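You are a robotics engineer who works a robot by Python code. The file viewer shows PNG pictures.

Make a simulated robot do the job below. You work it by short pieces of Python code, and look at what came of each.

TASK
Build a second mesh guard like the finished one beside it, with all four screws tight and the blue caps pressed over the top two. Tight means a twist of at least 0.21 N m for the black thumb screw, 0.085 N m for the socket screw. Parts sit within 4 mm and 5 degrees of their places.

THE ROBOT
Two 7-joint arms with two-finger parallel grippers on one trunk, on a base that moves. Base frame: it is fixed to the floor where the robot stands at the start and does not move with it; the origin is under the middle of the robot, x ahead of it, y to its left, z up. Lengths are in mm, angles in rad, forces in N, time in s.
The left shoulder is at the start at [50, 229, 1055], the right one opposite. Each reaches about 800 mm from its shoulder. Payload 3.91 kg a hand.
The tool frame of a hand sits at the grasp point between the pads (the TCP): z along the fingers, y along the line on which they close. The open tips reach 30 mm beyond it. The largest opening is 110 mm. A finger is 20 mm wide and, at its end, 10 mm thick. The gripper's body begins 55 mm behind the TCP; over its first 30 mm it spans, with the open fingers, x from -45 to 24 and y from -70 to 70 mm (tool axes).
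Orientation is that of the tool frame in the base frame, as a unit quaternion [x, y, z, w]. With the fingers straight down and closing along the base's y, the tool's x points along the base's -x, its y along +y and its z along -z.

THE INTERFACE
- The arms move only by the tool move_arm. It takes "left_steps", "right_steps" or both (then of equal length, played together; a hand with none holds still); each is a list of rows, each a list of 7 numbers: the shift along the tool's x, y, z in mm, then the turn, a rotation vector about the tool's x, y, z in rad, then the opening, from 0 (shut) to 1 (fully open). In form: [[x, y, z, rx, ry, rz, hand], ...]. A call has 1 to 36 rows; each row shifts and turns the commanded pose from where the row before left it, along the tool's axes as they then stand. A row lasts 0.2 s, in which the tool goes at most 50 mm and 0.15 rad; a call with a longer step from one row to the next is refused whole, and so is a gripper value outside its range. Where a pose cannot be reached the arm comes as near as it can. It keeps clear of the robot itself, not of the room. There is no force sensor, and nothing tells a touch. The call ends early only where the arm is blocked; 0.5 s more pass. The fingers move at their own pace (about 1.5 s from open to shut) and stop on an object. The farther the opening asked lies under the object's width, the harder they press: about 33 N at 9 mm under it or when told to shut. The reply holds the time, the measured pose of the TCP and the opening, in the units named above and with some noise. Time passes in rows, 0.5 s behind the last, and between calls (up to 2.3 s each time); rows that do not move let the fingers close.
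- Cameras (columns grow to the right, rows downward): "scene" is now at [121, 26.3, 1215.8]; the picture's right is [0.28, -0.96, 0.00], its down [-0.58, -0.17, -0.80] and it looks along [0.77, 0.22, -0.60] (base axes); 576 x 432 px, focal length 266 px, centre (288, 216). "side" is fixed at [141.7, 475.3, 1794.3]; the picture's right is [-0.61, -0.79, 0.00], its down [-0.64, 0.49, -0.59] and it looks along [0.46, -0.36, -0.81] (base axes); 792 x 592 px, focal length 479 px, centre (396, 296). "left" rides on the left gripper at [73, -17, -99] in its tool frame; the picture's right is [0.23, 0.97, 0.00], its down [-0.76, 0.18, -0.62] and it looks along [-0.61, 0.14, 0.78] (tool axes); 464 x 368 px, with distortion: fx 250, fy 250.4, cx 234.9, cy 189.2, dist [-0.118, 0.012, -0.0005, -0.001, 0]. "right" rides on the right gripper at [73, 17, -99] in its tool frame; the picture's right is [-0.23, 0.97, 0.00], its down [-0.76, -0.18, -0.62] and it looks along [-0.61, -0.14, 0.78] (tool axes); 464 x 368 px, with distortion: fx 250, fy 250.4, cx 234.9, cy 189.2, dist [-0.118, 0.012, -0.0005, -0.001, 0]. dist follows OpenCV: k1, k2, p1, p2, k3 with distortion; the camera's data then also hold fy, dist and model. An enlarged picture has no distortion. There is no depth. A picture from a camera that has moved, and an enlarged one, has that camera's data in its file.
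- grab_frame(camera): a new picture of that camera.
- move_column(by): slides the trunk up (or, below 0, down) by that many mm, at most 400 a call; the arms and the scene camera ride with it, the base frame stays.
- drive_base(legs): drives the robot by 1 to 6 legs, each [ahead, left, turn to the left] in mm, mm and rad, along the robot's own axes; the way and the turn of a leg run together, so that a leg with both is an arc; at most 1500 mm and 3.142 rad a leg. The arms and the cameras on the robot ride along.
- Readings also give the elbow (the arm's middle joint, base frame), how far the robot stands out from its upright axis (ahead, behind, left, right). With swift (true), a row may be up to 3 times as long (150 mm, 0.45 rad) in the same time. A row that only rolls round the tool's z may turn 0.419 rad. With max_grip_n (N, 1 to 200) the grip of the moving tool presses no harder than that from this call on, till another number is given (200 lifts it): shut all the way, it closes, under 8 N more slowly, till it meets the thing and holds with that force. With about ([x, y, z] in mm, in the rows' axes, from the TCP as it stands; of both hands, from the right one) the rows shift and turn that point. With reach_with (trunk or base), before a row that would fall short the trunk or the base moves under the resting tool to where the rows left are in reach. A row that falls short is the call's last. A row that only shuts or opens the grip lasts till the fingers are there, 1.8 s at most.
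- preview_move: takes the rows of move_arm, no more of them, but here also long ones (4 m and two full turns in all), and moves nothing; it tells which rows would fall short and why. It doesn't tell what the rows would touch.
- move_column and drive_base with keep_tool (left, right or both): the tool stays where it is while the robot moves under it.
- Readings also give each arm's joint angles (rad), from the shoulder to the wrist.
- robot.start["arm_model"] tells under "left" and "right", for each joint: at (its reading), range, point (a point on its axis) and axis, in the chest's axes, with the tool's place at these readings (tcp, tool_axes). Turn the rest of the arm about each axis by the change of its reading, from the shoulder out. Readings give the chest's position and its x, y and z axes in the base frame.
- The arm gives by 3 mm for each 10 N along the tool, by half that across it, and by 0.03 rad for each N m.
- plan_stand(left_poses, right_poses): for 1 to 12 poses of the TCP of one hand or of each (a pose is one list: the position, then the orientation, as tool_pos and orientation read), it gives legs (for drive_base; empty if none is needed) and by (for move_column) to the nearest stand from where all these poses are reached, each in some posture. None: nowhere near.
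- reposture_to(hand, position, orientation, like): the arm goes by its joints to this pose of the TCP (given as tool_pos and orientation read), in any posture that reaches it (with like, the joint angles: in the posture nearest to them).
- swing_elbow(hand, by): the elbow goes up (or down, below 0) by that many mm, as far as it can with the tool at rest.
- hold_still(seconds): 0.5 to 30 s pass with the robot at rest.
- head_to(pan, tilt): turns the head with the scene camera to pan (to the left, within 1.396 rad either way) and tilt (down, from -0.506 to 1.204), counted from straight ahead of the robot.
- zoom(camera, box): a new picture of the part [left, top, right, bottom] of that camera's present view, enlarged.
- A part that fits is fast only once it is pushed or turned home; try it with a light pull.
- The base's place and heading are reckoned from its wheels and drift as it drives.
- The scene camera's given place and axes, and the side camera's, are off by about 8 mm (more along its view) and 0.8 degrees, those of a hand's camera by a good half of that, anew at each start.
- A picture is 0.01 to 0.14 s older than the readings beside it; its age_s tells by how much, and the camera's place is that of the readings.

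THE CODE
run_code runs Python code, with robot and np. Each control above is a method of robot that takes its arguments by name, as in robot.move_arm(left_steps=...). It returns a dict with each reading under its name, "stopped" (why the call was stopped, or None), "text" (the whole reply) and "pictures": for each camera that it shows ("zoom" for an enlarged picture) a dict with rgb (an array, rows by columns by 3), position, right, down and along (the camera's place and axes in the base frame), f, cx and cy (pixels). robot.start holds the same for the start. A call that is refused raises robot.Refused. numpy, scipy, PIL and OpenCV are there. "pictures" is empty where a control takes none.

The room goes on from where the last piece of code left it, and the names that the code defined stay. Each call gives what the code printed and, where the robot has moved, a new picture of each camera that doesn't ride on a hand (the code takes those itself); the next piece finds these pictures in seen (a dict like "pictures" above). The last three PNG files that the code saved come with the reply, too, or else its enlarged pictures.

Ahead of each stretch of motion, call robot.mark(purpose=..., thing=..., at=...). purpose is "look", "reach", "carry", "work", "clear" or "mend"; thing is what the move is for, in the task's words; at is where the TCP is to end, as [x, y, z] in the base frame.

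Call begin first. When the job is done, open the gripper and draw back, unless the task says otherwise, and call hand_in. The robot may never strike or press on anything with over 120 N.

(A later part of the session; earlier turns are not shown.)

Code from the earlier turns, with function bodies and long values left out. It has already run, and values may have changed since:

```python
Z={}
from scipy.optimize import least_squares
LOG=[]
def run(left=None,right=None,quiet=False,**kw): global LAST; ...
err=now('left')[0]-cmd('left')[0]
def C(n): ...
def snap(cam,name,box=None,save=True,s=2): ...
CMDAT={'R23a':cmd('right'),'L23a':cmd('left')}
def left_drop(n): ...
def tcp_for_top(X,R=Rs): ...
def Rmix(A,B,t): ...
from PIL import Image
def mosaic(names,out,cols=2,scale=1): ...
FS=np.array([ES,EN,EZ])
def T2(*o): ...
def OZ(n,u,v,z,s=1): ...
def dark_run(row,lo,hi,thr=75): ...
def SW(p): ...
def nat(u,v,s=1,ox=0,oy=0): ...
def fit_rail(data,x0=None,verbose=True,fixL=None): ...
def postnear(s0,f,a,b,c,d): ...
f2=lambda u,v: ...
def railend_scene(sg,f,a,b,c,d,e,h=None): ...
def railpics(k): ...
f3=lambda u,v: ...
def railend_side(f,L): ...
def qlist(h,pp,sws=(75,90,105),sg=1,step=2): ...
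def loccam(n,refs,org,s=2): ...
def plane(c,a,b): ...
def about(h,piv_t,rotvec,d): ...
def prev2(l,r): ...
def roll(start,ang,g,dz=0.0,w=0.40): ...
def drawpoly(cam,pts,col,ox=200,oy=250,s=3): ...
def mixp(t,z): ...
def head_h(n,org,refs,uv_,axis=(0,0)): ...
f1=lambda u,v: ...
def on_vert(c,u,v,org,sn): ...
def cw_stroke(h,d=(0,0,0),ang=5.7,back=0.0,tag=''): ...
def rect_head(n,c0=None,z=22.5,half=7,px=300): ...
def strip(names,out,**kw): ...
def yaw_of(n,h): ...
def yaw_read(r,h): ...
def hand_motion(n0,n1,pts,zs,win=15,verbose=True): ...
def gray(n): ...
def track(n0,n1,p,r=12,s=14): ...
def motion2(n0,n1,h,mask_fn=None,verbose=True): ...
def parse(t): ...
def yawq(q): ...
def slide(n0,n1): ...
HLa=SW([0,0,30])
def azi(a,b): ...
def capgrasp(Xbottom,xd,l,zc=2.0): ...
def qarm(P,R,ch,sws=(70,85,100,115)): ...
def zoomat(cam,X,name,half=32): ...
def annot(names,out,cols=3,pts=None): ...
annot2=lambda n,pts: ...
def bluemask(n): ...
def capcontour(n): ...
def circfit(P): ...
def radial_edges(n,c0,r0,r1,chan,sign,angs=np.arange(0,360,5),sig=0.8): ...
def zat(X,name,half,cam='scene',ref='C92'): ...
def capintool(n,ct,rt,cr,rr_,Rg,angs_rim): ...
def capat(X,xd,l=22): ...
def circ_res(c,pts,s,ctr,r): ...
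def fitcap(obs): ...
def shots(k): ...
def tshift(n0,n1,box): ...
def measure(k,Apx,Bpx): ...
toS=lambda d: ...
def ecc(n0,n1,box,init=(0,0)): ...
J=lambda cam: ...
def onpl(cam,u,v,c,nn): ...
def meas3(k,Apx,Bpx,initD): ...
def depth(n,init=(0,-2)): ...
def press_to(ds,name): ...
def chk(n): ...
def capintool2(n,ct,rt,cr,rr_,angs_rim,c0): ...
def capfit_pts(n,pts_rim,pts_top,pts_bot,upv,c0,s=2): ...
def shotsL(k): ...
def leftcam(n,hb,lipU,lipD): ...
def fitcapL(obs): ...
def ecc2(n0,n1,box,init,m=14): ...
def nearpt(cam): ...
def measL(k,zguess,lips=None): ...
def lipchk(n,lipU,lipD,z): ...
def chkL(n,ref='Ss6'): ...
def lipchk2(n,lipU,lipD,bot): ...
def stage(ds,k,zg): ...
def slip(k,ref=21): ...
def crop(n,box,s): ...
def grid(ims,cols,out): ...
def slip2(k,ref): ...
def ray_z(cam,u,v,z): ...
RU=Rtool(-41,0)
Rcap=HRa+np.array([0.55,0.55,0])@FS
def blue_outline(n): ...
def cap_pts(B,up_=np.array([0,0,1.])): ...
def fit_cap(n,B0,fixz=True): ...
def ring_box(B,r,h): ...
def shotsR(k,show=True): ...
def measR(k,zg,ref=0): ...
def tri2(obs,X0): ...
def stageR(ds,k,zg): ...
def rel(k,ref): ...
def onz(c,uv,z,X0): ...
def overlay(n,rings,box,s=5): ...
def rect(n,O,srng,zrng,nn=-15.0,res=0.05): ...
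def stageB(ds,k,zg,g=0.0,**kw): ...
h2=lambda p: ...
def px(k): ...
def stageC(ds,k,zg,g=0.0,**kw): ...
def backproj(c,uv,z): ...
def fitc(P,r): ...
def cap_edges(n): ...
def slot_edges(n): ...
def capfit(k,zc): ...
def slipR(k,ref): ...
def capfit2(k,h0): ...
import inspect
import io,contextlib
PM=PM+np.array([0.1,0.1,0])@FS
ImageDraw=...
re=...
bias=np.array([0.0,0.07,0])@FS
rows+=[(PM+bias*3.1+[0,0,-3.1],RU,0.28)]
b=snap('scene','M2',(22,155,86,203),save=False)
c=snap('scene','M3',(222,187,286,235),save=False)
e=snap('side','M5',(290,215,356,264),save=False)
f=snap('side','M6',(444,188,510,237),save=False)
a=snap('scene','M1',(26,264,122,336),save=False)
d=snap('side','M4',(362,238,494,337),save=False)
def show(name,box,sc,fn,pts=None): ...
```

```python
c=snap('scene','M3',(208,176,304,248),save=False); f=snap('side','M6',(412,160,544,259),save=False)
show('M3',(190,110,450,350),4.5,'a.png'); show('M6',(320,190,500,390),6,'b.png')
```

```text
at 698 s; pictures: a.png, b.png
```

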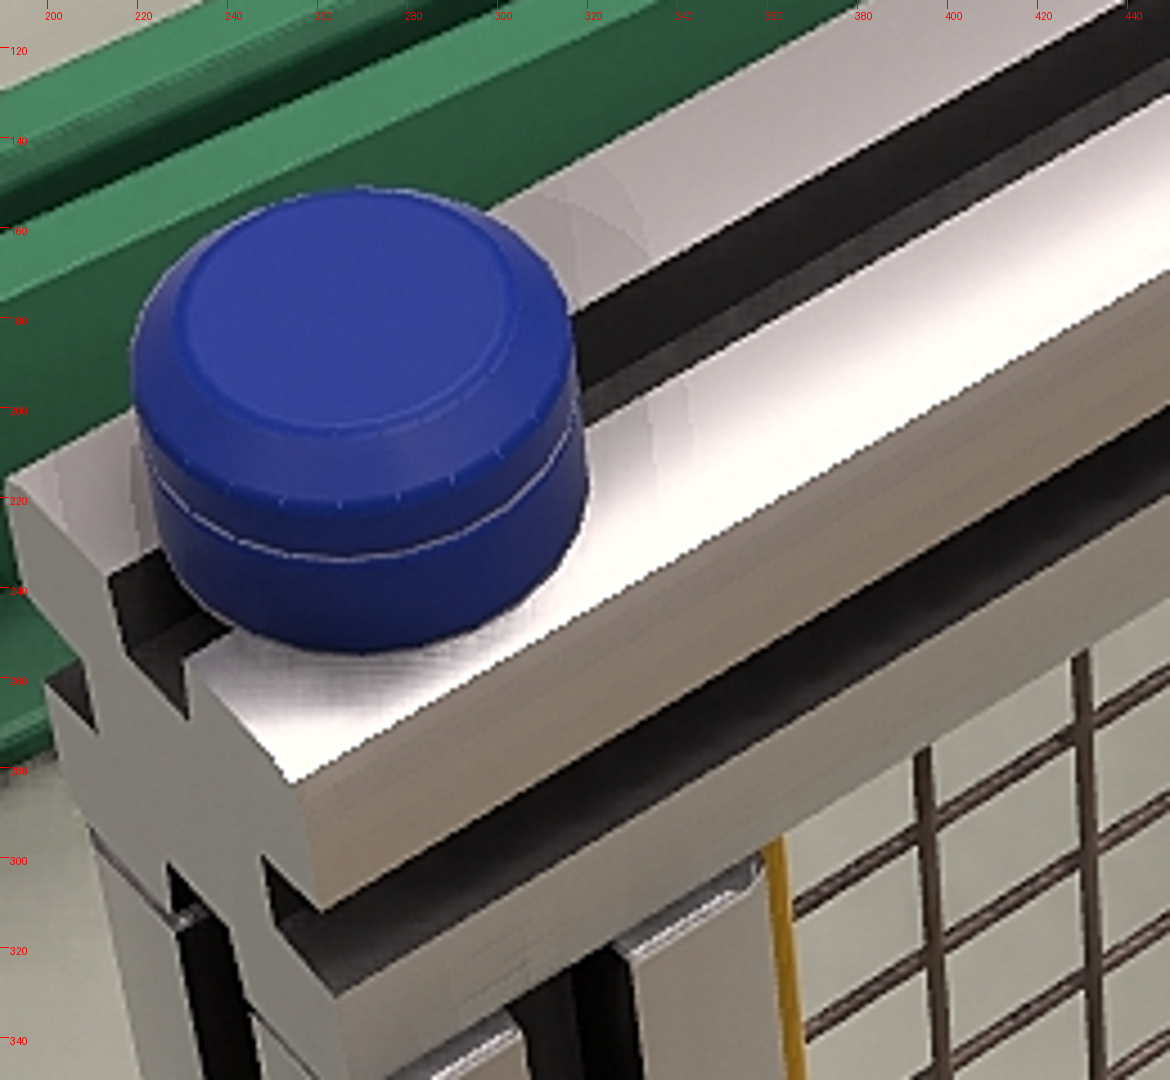

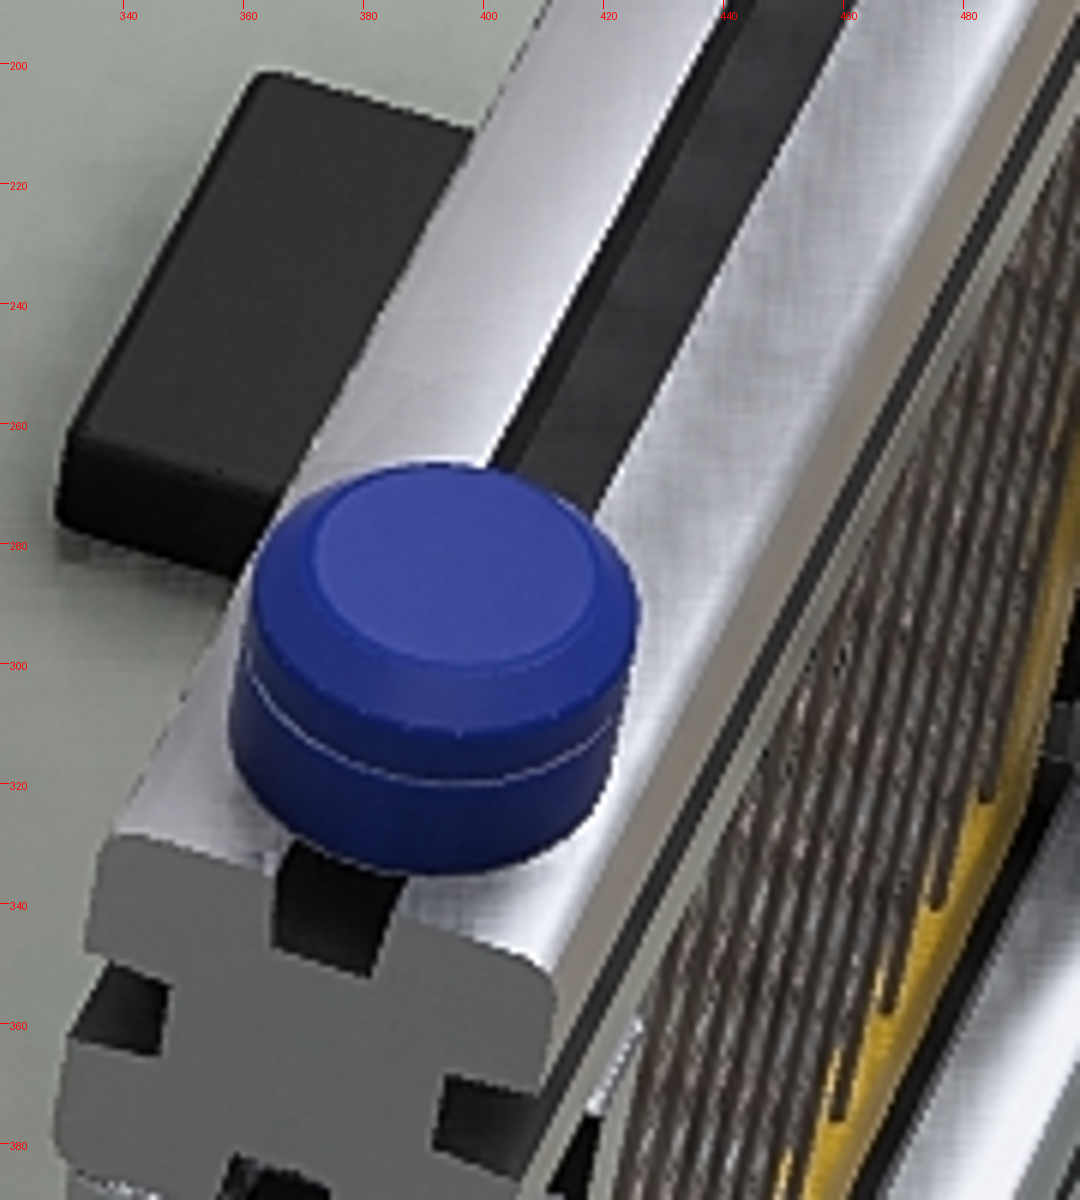

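```python
def D(P,box,sc): P=np.array(P,float); return P/sc+np.array(box[:2])-0.5
def refine(name,P,mode,closed=False,w=3.0):
    """move points along the local normal onto an edge (mode 'edge') or a bright line ('line')"""
    from scipy.ndimage import map_coordinates,gaussian_filter
    g=gaussian_filter(Z[name]['rgb'].astype(float)[...,:2].mean(2),0.6); out=[]
    P=np.array(P); 
    Q=np.concatenate([np.linspace(P[i],P[i+1],4,endpoint=False) for i in range(len(P)-1)]+[P[-1:]]) if len(P)>2 else np.linspace(P[0],P[1],25)[1:-1]
    T=np.gradient(Q,axis=0); T/=np.linalg.norm(T,axis=1)[:,None]; Nn=np.c_[-T[:,1],T[:,0]]
    ts=np.arange(-w,w+.01,0.1)
    for q,n in zip(Q,Nn):
        v=map_coordinates(g,[q[1]+ts*n[1],q[0]+ts*n[0]],order=3)
        s=np.abs(np.gradient(v)) if mode=='edge' else v-np.linspace(v[0],v[-1],len(v))
        out.append(q+ts[np.argmax(s)]*n)
    return np.array(out)
V={}
b,sc=(140,20),3.5
V['M1']=dict(c=D([(457,893),(617,813)],b,sc),e1=D([(334,4),(383,350)],b,sc),e2=D([(487,4),(542,340)],b,sc),g=D([(655,455),(657,503),(641,552),(608,609),(562,660),(503,709),(441,745),(373,771),(311,784),(258,784)],b,sc),b=D([(741,515),(741,560),(725,612),(694,670),(648,720),(590,772),(528,809),(463,832),(403,841),(350,838)],b,sc))
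b,sc=(250,200),5
V['M4']=dict(c=D([(846,588),(904,507)],b,sc),e1=D([(4,205),(490,424)],b,sc),e2=D([(4,102),(496,324)],b,sc),g=D([(507,418),(540,465),(575,497),(630,520),(687,529),(745,521),(800,497),(840,457)],b,sc),b=D([(497,480),(515,530),(570,577),(620,593),(685,599),(745,591),(805,563),(845,515)],b,sc))
b,sc=(190,110),4.5
V['M3']=dict(c=D([(107,575),(185,660)],b,sc),e1=D([(1120,3),(575,314)],b,sc),e2=D([(1166,96),(590,427)],b,sc),g=D([(158,478),(195,518),(240,543),(290,557),(345,561),(400,555),(460,535),(520,497),(560,452),(575,418)],b,sc),b=D([(170,560),(195,598),(240,630),(300,650),(365,655),(430,644),(500,615),(560,565),(588,500)],b,sc))
b,sc=(320,190),6
V['M6']=dict(c=D([(277,872),(393,903)],b,sc),e1=D([(720,4),(487,462)],b,sc),e2=D([(853,4),(597,512)],b,sc),g=D([(252,682),(285,727),(330,760),(385,778),(445,785),(505,778),(560,756),(600,725)],b,sc),b=D([(230,740),(255,795),(300,840),(360,868),(430,876),(500,866),(565,830),(605,780)],b,sc))
def local(name):
    v=V[name]; c=C(name); z0=Rcap[2]
    e1=backproj(c,refine(name,v['e1'],'edge',w=2),z0)[:,:2]; e2=backproj(c,refine(name,v['e2'],'edge',w=2),z0)[:,:2]; cc=backproj(c,v['c'],z0)[:,:2]
    d=np.linalg.svd(np.r_[e1-e1.mean(0),e2-e2.mean(0)])[2][0]
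    if d@(e1.mean(0)-cc.mean(0))<0: d=-d
    n=np.array([-d[1],d[0]]); n0=(e1.mean(0)+e2.mean(0))@n/2; s0=cc.mean(0)@d
    print(name,'slot w %.2f'%abs((e1.mean(0)-e2.mean(0))@n),'corners',((cc@n)-n0).round(2),((cc@d)-s0).round(2),'dir',d.round(3))
    v['G']=refine(name,v['g'],'line',w=2); v['B']=refine(name,v['b'],'edge',w=2)
    return lambda uv,h:(lambda X:np.c_[X@d-s0,X@n-n0])(backproj(c,uv,z0+h)[:,:2])
for pair in (('M1','M4'),('M3','M6')):
    L=[local(n) for n in pair]
    for key,h0 in (('G',7),('B',0.5)):
        for rfix in (None,11.9):
            def res(x): 
                r=x[3] if rfix is None else rfix
                return np.concatenate([np.hypot(*(l(V[n][key],x[2])-x[:2]).T)-r for l,n in zip(L,pair)]+[[1e-4*(x[3]-12)]])
            so=least_squares(res,[15,0,h0,12.],loss='soft_l1',f_scale=0.1); print('  ',pair,key,rfix,so.x.round(2),'rms %.2f'%so.fun.std())
```

```text
M1 slot w 7.70 corners [ 3.87 -3.87] [-0.05  0.05] dir [0.92 0.38]
M4 slot w 7.55 corners [ 3.8  -3.99] [ 0.13 -0.13] dir [0.92 0.38]
   ('M1', 'M4') G None [14.98 -0.03  7.89 11.76] rms 0.06
   ('M1', 'M4') G 11.9 [14.97 -0.06  8.08 12.  ] rms 0.07
   ('M1', 'M4') B None [14.95 -0.07  0.07 11.89] rms 0.16
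   ('M1', 'M4') B 11.9 [14.95 -0.07  0.08 12.  ] rms 0.16
M3 slot w 7.62 corners [ 3.93 -3.91] [ 0.03 -0.03] dir [ 0.46 -0.89]
M6 slot w 7.62 corners [ 3.83 -3.55] [-0.25  0.25] dir [ 0.46 -0.89]
   ('M3', 'M6') G None [14.85 -0.05  7.31 11.68] rms 0.14
   ('M3', 'M6') G 11.9 [14.84 -0.03  7.58 12.  ] rms 0.14
   ('M3', 'M6') B None [14.72 -0.18 -0.35 11.85] rms 0.21
   ('M3', 'M6') B 11.9 [14.73 -0.17 -0.29 12.  ] rms 0.21
at 698 s; pictures: none, as the robot has not moved
```

```python
print(list(Z.keys())[-330:])
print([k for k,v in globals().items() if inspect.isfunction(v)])
for i,t in enumerate(LOG[-125:]):
    g=lambda k:re.search(k+r': (\[[^\]]*\]|[-\d.]+)',t).group(1)
    print(len(LOG)-125+i,g('time_s'),'L',g('left_tool_pos'),g('left_finger_gap'),'R',g('right_tool_pos'),g('right_finger_gap'))
```

```text
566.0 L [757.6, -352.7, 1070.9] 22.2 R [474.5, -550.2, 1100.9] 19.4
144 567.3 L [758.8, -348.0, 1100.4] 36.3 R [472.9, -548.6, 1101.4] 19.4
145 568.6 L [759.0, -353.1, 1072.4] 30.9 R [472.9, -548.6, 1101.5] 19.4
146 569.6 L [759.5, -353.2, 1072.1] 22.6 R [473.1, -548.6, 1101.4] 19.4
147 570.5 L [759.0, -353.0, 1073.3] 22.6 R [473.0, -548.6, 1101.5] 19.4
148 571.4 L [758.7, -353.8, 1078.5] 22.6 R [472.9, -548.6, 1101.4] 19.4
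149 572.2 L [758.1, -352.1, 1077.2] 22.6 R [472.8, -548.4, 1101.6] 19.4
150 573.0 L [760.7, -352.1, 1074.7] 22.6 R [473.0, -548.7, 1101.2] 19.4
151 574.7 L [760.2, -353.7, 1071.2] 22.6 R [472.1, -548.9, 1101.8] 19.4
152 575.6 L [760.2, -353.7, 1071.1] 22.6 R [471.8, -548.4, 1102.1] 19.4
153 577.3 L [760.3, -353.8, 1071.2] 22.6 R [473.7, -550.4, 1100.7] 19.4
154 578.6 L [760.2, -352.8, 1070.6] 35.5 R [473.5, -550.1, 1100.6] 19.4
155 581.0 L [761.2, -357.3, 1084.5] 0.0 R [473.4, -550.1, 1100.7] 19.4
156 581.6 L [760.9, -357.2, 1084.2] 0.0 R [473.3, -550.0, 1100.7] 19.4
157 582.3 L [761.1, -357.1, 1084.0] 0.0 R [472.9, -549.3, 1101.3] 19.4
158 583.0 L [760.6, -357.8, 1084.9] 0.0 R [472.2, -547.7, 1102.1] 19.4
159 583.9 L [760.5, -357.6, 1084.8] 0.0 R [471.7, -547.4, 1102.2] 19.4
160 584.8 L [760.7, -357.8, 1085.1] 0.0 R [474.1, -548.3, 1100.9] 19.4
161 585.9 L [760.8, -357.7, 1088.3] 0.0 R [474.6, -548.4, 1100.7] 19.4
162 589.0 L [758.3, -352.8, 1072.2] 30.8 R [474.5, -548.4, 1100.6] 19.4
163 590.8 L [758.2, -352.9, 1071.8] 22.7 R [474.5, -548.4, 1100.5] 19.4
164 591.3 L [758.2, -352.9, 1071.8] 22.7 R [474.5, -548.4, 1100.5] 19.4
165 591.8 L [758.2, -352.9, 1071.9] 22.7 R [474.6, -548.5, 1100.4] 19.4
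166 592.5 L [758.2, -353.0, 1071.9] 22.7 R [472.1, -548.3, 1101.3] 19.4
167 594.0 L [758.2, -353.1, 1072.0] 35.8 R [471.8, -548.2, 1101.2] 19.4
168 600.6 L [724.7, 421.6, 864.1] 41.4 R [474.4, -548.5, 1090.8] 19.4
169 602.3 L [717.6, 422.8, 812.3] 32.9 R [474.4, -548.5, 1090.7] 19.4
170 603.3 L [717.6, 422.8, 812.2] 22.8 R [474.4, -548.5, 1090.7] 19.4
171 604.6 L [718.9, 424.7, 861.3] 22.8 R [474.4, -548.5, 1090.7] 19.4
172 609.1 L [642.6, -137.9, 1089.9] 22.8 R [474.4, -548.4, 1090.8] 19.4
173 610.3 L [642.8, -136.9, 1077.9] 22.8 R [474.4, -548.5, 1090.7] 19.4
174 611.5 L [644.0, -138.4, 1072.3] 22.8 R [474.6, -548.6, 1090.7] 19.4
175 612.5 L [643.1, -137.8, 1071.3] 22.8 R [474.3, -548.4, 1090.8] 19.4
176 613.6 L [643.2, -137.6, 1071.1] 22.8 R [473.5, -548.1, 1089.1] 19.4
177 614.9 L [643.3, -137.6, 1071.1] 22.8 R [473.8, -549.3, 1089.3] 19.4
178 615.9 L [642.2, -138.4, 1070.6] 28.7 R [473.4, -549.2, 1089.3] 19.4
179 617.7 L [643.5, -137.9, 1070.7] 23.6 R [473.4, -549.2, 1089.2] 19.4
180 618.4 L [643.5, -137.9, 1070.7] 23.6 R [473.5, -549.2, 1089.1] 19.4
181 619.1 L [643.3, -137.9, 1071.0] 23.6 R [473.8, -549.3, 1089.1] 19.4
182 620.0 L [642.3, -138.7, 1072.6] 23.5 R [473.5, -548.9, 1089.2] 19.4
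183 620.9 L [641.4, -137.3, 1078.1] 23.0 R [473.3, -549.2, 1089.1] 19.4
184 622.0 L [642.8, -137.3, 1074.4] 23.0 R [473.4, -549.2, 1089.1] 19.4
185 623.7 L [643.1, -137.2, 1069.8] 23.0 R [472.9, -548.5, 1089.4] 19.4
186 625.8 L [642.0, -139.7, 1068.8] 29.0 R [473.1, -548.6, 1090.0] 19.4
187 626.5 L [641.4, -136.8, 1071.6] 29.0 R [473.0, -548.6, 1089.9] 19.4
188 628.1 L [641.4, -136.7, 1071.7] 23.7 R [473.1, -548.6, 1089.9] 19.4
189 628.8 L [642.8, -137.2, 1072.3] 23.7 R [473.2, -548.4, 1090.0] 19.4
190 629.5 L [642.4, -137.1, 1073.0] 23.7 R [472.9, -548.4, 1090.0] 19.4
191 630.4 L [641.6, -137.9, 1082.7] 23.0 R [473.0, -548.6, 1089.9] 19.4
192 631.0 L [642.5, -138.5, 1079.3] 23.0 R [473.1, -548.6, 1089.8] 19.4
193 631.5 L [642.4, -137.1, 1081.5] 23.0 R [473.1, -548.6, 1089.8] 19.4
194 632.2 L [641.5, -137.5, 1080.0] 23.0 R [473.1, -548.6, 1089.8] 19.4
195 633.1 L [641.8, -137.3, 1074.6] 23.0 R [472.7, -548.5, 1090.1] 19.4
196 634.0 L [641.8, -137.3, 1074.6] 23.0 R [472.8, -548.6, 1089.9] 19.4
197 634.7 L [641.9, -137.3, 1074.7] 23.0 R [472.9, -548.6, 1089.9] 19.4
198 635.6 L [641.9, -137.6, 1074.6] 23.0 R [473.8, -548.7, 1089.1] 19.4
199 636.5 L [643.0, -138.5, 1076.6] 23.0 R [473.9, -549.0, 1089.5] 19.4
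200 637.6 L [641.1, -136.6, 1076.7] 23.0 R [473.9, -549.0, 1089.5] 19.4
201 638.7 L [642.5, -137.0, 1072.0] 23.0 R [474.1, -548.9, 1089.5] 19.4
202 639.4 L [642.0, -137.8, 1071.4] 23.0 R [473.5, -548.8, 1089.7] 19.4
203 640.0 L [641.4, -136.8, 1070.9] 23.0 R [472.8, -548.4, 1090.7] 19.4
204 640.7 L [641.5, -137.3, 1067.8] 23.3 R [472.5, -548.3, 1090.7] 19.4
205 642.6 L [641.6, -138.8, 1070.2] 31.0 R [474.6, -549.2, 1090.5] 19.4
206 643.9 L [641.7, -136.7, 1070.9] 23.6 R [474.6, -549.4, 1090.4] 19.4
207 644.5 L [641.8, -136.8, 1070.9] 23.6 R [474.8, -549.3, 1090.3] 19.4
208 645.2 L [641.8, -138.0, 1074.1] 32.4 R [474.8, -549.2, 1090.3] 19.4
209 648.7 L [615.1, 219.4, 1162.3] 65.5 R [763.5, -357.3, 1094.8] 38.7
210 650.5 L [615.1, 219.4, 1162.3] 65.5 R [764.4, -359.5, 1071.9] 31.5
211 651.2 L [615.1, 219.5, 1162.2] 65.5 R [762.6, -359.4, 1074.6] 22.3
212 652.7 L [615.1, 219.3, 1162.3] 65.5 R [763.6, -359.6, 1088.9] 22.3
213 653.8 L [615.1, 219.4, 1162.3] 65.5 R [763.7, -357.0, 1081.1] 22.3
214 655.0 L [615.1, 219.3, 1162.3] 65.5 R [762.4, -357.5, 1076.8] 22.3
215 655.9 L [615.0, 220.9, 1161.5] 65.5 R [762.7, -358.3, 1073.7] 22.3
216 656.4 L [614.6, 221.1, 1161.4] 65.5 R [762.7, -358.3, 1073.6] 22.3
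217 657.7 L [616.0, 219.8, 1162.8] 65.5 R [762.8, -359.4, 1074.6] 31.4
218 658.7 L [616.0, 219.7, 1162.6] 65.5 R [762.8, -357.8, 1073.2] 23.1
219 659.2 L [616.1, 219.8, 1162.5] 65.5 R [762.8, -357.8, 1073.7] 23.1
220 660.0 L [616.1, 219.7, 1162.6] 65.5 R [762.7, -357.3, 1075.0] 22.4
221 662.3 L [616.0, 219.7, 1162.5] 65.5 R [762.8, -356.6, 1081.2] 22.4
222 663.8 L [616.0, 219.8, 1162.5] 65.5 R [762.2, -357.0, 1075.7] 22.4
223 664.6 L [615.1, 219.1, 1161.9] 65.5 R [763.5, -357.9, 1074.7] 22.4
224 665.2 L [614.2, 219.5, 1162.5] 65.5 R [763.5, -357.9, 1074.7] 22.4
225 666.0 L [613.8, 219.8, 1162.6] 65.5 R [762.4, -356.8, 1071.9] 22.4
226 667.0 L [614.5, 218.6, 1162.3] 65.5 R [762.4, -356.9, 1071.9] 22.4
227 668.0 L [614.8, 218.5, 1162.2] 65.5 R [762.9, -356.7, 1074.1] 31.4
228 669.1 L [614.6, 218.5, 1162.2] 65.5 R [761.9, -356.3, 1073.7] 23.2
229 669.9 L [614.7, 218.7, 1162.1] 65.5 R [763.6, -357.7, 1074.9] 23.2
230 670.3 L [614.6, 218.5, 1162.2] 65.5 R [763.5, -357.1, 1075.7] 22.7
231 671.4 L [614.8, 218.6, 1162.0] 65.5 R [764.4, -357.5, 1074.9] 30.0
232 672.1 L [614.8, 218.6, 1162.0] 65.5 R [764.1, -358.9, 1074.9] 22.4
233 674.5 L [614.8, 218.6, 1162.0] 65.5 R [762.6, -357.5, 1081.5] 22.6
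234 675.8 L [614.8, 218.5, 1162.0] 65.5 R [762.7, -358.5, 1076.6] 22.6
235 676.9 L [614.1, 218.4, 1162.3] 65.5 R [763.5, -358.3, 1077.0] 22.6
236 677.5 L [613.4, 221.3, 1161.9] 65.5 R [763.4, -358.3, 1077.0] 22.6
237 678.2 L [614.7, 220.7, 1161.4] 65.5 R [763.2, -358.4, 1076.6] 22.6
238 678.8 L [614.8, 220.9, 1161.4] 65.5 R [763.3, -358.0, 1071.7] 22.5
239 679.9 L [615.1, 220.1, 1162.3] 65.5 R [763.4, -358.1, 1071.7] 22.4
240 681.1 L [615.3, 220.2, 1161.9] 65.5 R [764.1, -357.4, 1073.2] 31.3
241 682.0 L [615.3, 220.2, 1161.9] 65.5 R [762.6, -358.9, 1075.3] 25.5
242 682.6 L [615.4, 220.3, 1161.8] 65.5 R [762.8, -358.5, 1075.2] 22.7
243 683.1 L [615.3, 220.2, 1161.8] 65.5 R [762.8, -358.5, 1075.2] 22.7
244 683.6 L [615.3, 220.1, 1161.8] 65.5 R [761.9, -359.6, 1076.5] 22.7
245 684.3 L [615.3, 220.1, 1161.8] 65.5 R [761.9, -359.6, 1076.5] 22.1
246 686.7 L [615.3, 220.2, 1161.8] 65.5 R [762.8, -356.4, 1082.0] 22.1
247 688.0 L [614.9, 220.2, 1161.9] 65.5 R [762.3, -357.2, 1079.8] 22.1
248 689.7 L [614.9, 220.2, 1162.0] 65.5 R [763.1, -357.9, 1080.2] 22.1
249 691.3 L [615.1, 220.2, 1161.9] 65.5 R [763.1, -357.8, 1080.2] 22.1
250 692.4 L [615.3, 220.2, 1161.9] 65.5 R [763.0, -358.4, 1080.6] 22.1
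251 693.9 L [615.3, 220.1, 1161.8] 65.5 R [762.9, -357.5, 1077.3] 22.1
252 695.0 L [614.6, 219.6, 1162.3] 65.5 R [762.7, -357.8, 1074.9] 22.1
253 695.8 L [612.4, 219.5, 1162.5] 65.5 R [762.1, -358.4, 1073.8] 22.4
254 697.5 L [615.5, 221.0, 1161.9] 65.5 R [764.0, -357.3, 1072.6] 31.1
at 698 s; pictures: none, as the robot has not moved
```

```python
ks=list(Z.keys()); i0=ks.index('Cr0'); print(ks[i0-230:i0])
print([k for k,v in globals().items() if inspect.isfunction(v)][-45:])
print({k:(FS@(v[0]-HLa)).round(1).tolist() for k,v in CMDAT.items() if not k.startswith('Rr')})
```

```text
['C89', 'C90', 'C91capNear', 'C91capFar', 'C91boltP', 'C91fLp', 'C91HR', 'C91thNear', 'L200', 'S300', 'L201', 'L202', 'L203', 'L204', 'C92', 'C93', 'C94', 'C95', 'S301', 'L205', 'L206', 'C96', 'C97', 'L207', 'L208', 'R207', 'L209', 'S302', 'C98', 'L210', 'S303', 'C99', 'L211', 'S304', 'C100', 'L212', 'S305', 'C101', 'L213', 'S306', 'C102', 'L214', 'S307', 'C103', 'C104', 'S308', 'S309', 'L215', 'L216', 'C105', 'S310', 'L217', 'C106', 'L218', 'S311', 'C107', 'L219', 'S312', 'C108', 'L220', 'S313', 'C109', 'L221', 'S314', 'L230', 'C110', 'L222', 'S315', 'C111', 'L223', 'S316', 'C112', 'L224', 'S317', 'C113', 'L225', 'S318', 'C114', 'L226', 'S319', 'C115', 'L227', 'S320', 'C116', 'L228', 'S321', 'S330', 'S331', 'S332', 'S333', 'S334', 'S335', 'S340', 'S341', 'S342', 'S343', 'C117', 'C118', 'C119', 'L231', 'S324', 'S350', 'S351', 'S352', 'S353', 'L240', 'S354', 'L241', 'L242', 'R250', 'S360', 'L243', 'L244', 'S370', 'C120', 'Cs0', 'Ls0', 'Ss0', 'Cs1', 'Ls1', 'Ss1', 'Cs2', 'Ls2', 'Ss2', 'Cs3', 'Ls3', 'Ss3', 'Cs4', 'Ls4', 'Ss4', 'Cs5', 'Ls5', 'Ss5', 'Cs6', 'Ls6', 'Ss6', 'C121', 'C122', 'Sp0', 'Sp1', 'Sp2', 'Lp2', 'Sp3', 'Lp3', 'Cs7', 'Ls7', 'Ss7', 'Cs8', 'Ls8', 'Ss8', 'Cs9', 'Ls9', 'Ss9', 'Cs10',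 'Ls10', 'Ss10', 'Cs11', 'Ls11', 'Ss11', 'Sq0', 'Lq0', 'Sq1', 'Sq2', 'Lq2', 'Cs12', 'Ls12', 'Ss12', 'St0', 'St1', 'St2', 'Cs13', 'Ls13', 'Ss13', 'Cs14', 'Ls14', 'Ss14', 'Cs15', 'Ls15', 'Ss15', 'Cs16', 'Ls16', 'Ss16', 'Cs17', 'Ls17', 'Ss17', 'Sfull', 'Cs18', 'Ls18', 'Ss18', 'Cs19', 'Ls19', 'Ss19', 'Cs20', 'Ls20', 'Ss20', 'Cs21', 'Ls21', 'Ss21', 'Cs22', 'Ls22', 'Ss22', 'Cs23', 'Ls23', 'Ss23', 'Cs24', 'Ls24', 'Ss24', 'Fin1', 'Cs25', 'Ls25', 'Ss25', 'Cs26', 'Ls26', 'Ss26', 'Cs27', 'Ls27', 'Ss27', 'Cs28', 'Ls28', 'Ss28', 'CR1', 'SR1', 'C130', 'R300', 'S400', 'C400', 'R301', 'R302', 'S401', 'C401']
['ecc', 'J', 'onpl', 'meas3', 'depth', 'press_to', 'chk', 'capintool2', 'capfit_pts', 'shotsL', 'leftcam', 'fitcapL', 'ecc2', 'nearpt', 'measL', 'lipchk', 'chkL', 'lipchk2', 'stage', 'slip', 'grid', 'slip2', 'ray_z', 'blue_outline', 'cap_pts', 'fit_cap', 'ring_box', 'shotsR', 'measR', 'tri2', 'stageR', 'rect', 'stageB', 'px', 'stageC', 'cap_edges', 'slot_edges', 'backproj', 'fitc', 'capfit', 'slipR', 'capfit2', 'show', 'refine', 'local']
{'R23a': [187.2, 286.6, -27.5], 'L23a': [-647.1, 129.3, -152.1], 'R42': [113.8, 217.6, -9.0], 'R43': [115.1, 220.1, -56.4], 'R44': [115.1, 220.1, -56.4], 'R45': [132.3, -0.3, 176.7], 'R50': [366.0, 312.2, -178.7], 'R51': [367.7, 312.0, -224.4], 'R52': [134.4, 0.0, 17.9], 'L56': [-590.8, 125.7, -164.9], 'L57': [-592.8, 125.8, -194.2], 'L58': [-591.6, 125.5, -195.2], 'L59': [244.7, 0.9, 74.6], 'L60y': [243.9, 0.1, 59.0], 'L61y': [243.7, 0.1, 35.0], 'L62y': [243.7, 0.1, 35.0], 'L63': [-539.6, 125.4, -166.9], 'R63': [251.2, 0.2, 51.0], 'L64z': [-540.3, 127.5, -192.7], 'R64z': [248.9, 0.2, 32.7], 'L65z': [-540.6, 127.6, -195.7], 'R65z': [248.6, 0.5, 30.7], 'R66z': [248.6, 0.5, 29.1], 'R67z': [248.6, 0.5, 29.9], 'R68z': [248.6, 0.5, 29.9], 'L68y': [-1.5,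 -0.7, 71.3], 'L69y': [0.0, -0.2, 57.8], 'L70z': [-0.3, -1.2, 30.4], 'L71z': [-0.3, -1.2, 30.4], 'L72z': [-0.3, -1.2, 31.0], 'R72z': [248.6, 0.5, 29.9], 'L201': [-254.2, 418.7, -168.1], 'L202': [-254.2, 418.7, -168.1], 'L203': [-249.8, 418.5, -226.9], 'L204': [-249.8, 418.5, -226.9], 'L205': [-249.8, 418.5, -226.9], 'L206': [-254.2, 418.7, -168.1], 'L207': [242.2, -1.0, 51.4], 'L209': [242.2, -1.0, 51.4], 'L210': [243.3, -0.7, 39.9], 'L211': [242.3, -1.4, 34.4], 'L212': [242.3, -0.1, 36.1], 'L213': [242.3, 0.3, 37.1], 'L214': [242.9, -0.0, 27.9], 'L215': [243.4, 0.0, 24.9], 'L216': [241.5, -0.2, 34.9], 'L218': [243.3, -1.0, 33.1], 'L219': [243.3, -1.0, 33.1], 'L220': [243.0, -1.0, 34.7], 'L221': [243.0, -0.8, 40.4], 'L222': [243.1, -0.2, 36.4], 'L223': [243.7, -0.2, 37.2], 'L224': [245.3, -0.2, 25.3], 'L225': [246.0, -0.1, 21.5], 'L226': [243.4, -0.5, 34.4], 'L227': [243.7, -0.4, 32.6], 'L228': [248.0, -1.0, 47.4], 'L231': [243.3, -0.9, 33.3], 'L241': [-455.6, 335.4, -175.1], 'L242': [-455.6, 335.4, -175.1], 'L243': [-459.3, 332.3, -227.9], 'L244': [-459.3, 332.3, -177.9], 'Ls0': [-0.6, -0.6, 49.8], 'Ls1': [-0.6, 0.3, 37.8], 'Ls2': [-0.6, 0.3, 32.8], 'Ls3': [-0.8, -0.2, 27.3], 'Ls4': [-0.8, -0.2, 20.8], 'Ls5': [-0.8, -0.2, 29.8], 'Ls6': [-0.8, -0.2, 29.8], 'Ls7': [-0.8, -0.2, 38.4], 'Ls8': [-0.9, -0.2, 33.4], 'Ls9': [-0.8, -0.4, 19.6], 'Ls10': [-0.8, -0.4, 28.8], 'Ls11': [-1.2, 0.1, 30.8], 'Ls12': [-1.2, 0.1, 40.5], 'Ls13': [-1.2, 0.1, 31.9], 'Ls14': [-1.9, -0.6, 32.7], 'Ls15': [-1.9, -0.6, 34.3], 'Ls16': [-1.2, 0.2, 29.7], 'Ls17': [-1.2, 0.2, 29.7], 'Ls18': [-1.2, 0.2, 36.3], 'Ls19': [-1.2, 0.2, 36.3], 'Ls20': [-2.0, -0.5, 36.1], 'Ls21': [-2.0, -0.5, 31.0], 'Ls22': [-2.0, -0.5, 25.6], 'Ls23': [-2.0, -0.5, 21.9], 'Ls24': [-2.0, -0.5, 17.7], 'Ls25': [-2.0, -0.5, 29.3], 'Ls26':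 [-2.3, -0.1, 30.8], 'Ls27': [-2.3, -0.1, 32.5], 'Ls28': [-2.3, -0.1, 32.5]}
at 698 s; pictures: none, as the robot has not moved
```

```python
for k in range(0,29):
    best=None
    for zg in (-8,-6.5,-5,-3,-1.2,0.4,2,4.3,6):
        try:
            buf=io.StringIO()
            with contextlib.redirect_stdout(buf): x=measL(k,zg)
            t=buf.getvalue(); m=t.split('match')[1].split()[:2]; sc=float(m[0])+float(m[1])
            if best is None or sc>best[0]: best=(sc,x)
        except Exception as e: err=e
    print(k,'cmd',(FS@(CMDAT['Ls%d'%k][0]-HLa)).round(1),'cap',err if best is None else (np.round(best[1],2),round(best[0],2)))
ims=[]
for k in range(1,29):
    im=Image.fromarray(Z['Cs%d'%k]['rgb']); w,h=im.size
    im=im.crop((int(w*0.2),int(h*0.25),int(w*0.8),int(h*0.85))).resize((280,210),Image.BICUBIC)
    ImageDraw.Draw(im).text((5,5),'L%d z %.1f'%(k,(CMDAT['Ls%d'%k][0]-HLa)[2]),fill=(255,255,0)); ims.append(im)
grid(ims,7,'h.png')
```

```text
0 cmd [-0.6 -0.6 49.8] cap (array([ 0.03, -0.76,  7.26]), 0.62)
1 cmd [-0.6  0.3 37.8] cap (array([-0.17,  0.18,  7.5 ]), 1.78)
2 cmd [-0.6  0.3 32.8] cap (array([0.36, 0.82, 2.8 ]), 1.72)
3 cmd [-0.8 -0.2 27.3] cap (array([0.56, 0.6 , 0.86]), 1.65)
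4 cmd [-0.8 -0.2 20.8] cap (array([0.76, 0.99, 0.27]), 1.64)
5 cmd [-0.8 -0.2 29.8] cap (array([0.65, 0.96, 0.4 ]), 1.66)
6 cmd [-0.8 -0.2 29.8] cap (array([ 0.76,  0.96, -0.23]), 1.64)
7 cmd [-0.8 -0.2 38.4] cap (array([0.64, 0.68, 7.93]), 1.31)
8 cmd [-0.9 -0.2 33.4] cap (array([0.1 , 0.8 , 4.36]), 1.6)
9 cmd [-0.8 -0.4 19.6] cap (array([0.64, 0.86, 0.59]), 1.52)
10 cmd [-0.8 -0.4 28.8] cap (array([0.68, 0.97, 1.26]), 1.64)
11 cmd [-1.2  0.1 30.8] cap (array([0.66, 0.97, 1.27]), 1.63)
12 cmd [-1.2  0.1 40.5] cap (array([1.09, 0.93, 4.19]), 0.54)
13 cmd [-1.2  0.1 31.9] cap (array([0.83, 0.98, 6.01]), 1.48)
14 cmd [-1.9 -0.6 32.7] cap (array([0.64, 0.88, 6.27]), 1.48)
15 cmd [-1.9 -0.6 34.3] cap (array([0.72, 0.92, 6.22]), 1.49)
16 cmd [-1.2  0.2 29.7] cap (array([1.05, 0.9 , 6.08]), 1.49)
17 cmd [-1.2  0.2 29.7] cap (array([1.06, 0.9 , 6.07]), 1.5)
18 cmd [-1.2  0.2 36.3] cap (array([1.17, 1.04, 6.71]), 1.5)
19 cmd [-1.2  0.2 36.3] cap (array([1.13, 1.03, 6.75]), 1.49)
20 cmd [-2.  -0.5 36.1] cap (array([0.42, 0.03, 7.61]), 1.5)
21 cmd [-2.  -0.5 31. ] cap (array([0.92, 0.79, 2.57]), 1.48)
22 cmd [-2.  -0.5 25.6] cap (array([0.88, 0.78, 0.81]), 1.44)
23 cmd [-2.  -0.5 21.9] cap (array([0.74, 0.95, 0.41]), 1.42)
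24 cmd [-2.  -0.5 17.7] cap (array([0.74, 0.98, 0.43]), 1.43)
25 cmd [-2.  -0.5 29.3] cap (array([ 0.84,  0.99, -0.27]), 1.63)
26 cmd [-2.3 -0.1 30.8] cap (array([ 0.74,  0.99, -0.18]), 1.48)
27 cmd [-2.3 -0.1 32.5] cap (array([ 0.82,  0.99, -0.28]), 1.47)
28 cmd [-2.3 -0.1 32.5] cap (array([ 0.74,  0.97, -0.15]), 1.58)
at 698 s; pictures: h.png
```

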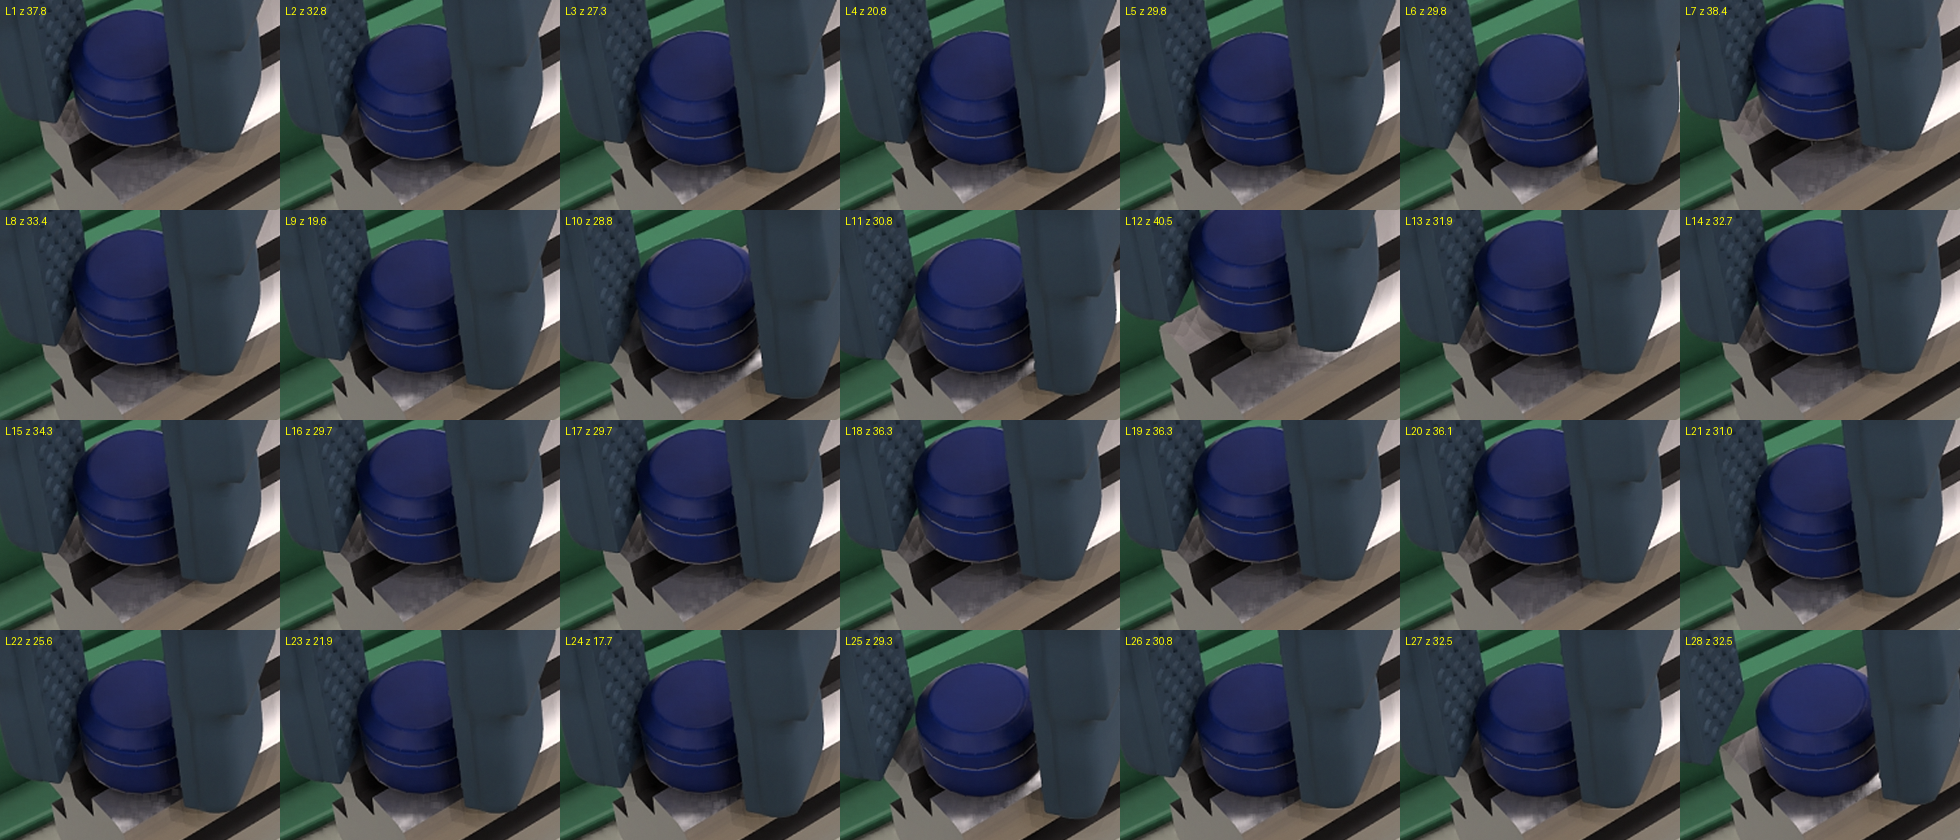

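```python
G0=Rcap+np.array([0.05,-0.25,38.0])@FS
robot.mark(purpose='mend',thing='right blue cap that sprang back: lift it clear and set it on again',at=[float(v) for v in G0+[0,0,8.5]])
run(right=[(G0,RU,0.26),(G0,RU,0.26),(G0,RU,0.0)],quiet=True,max_grip_n=200)
shotsR(41); x=measR(41,-0.1); px(41)
```

```text
41 read [-0.32 -0.27 34.63] cmd [ 0.05 -0.25 38.  ] tilt [-0.2  -0.08] gap 22.1
  cap rel. ref [ 0.06  0.59 -0.33] res [-0.06  0.11  0.03 -0.13] match 0.85 0.91 0.98 0.99 rail px [-1.81  0.04] [-0.04 -1.02]
  px 41 body [-0.9  0.1] tipL [-2.1 -0.6] cap [-4.5  0.4]
at 699 s; pictures: scene, side, m.png
```

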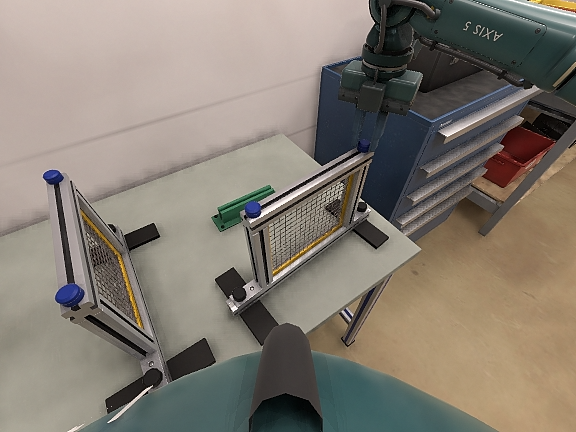

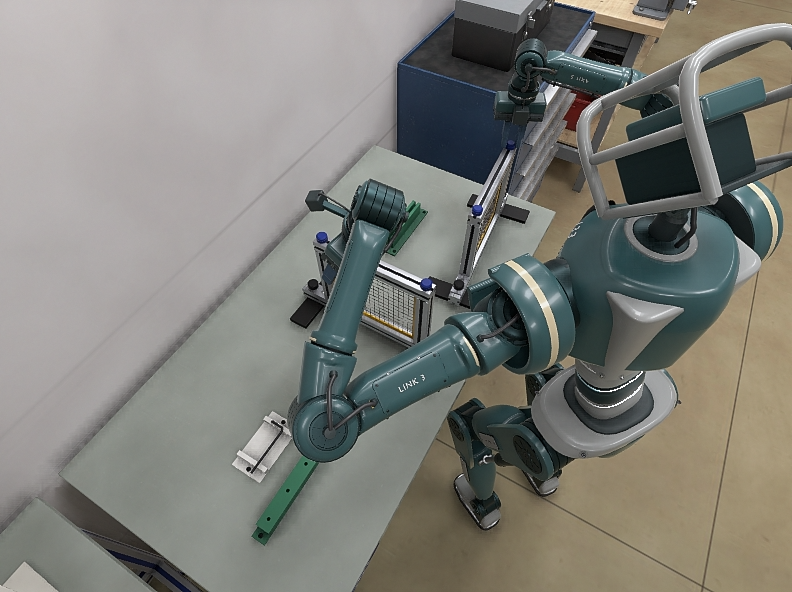

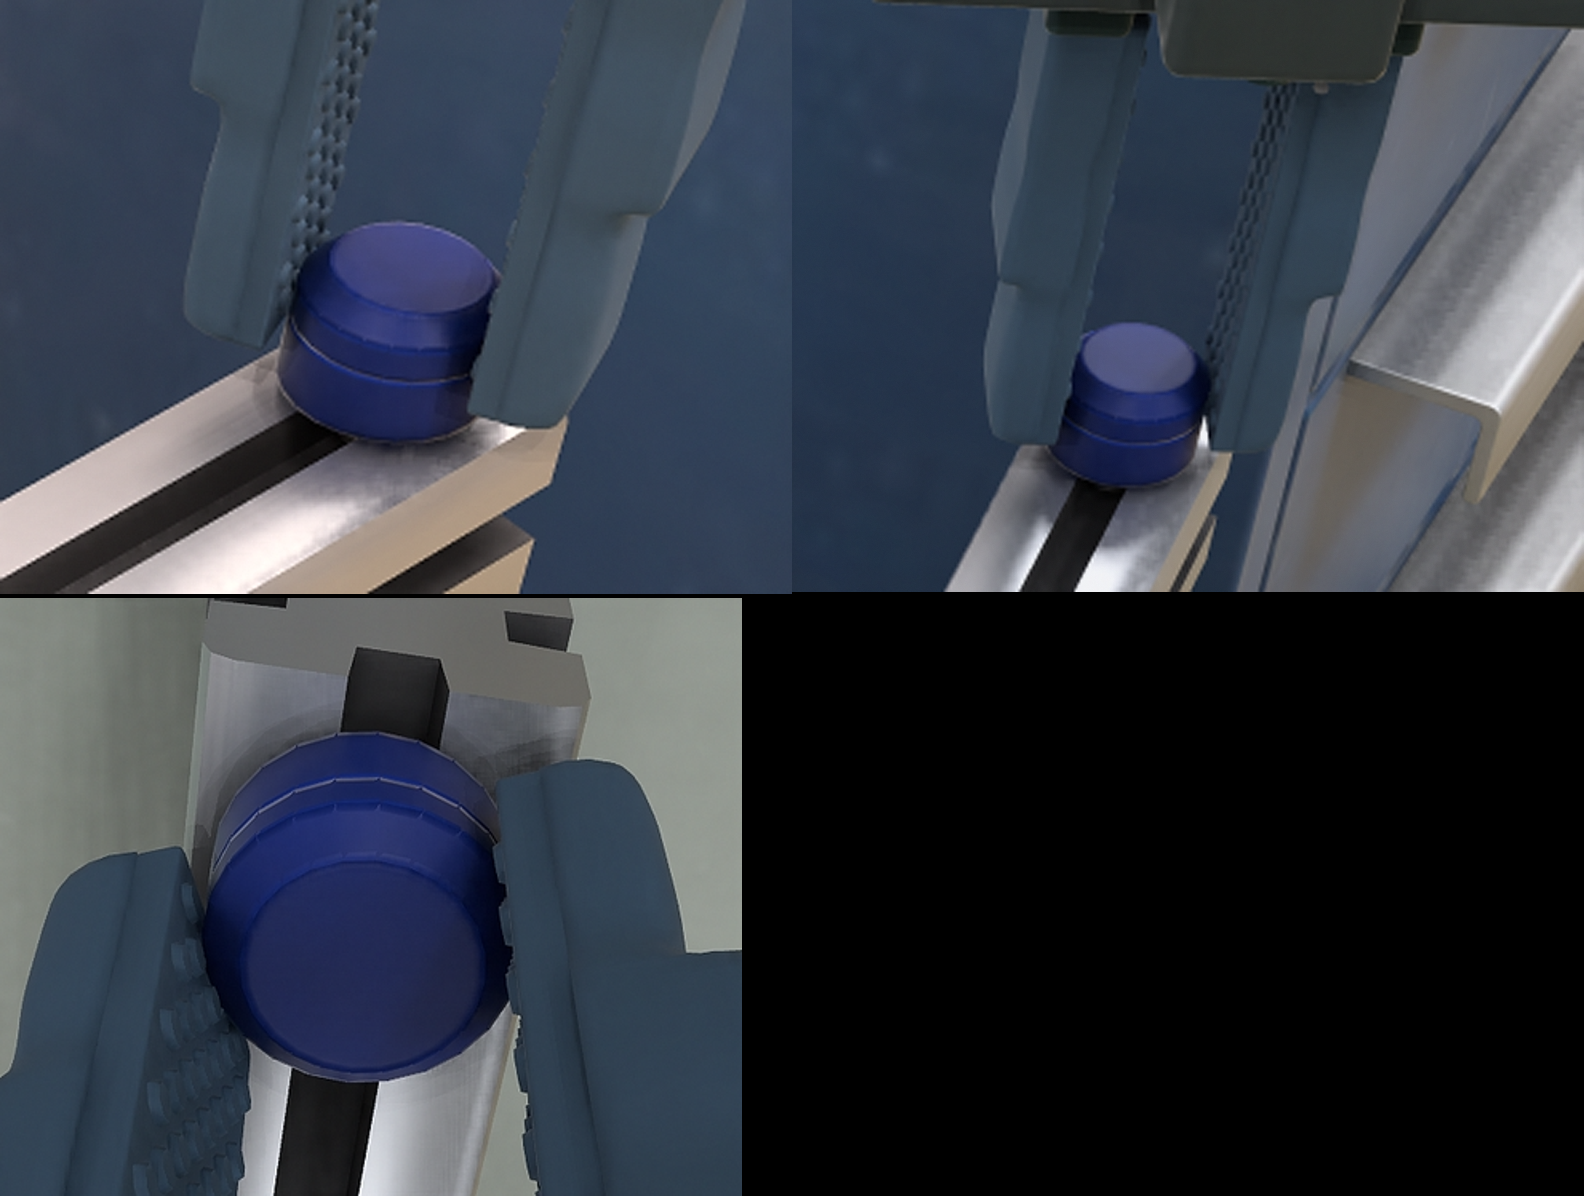

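```python
PM=Rcap+np.array([-0.2,0.15,38.2])@FS; bias=np.zeros(3)
rows=[(G0+[0,0,d],RU,0.0) for d in (2.5,7,14,20,23)]+[(PM+[0,0,d],RU,0.0) for d in (21,16,11.5,9,8)]
run(right=rows,quiet=True); shotsR(42); x=measR(42,8); px(42); capfit2(42,1.35+x[2]); capfit2(41,1.2); capfit2(38,0.1); capfit2(29,0.0)
```

```text
42 read [ 0.48  0.98 42.74] cmd [-0.2   0.15 46.2 ] tilt [-0.11 -0.1 ] gap 22.2
  cap rel. ref [0.18 1.42 7.57] res [-0.04  0.07  0.02 -0.09] match 0.84 0.91 0.97 0.98 rail px [-1.45 -0.32] [-0.04 -1.02]
  px 42 body [-9.4 15. ] tipL [  4.1 -23.5] cap [  9.1 -18.8]
 42 h 8.9 hand 42.3  bottom s -2.79 n 1.03   shoulder s -2.61 n 0.47
 41 h 1.2 hand 35.1  bottom s -2.77 n 0.22   shoulder s -2.87 n -0.06
 38 h 0.1 hand 34.6  bottom s -2.82 n 0.13   shoulder s -2.81 n -0.36
 29 h 0.0 hand 34.6  bottom s -2.90 n 0.13   shoulder s -2.87 n -0.32
at 701 s; pictures: scene, side, m.png
```

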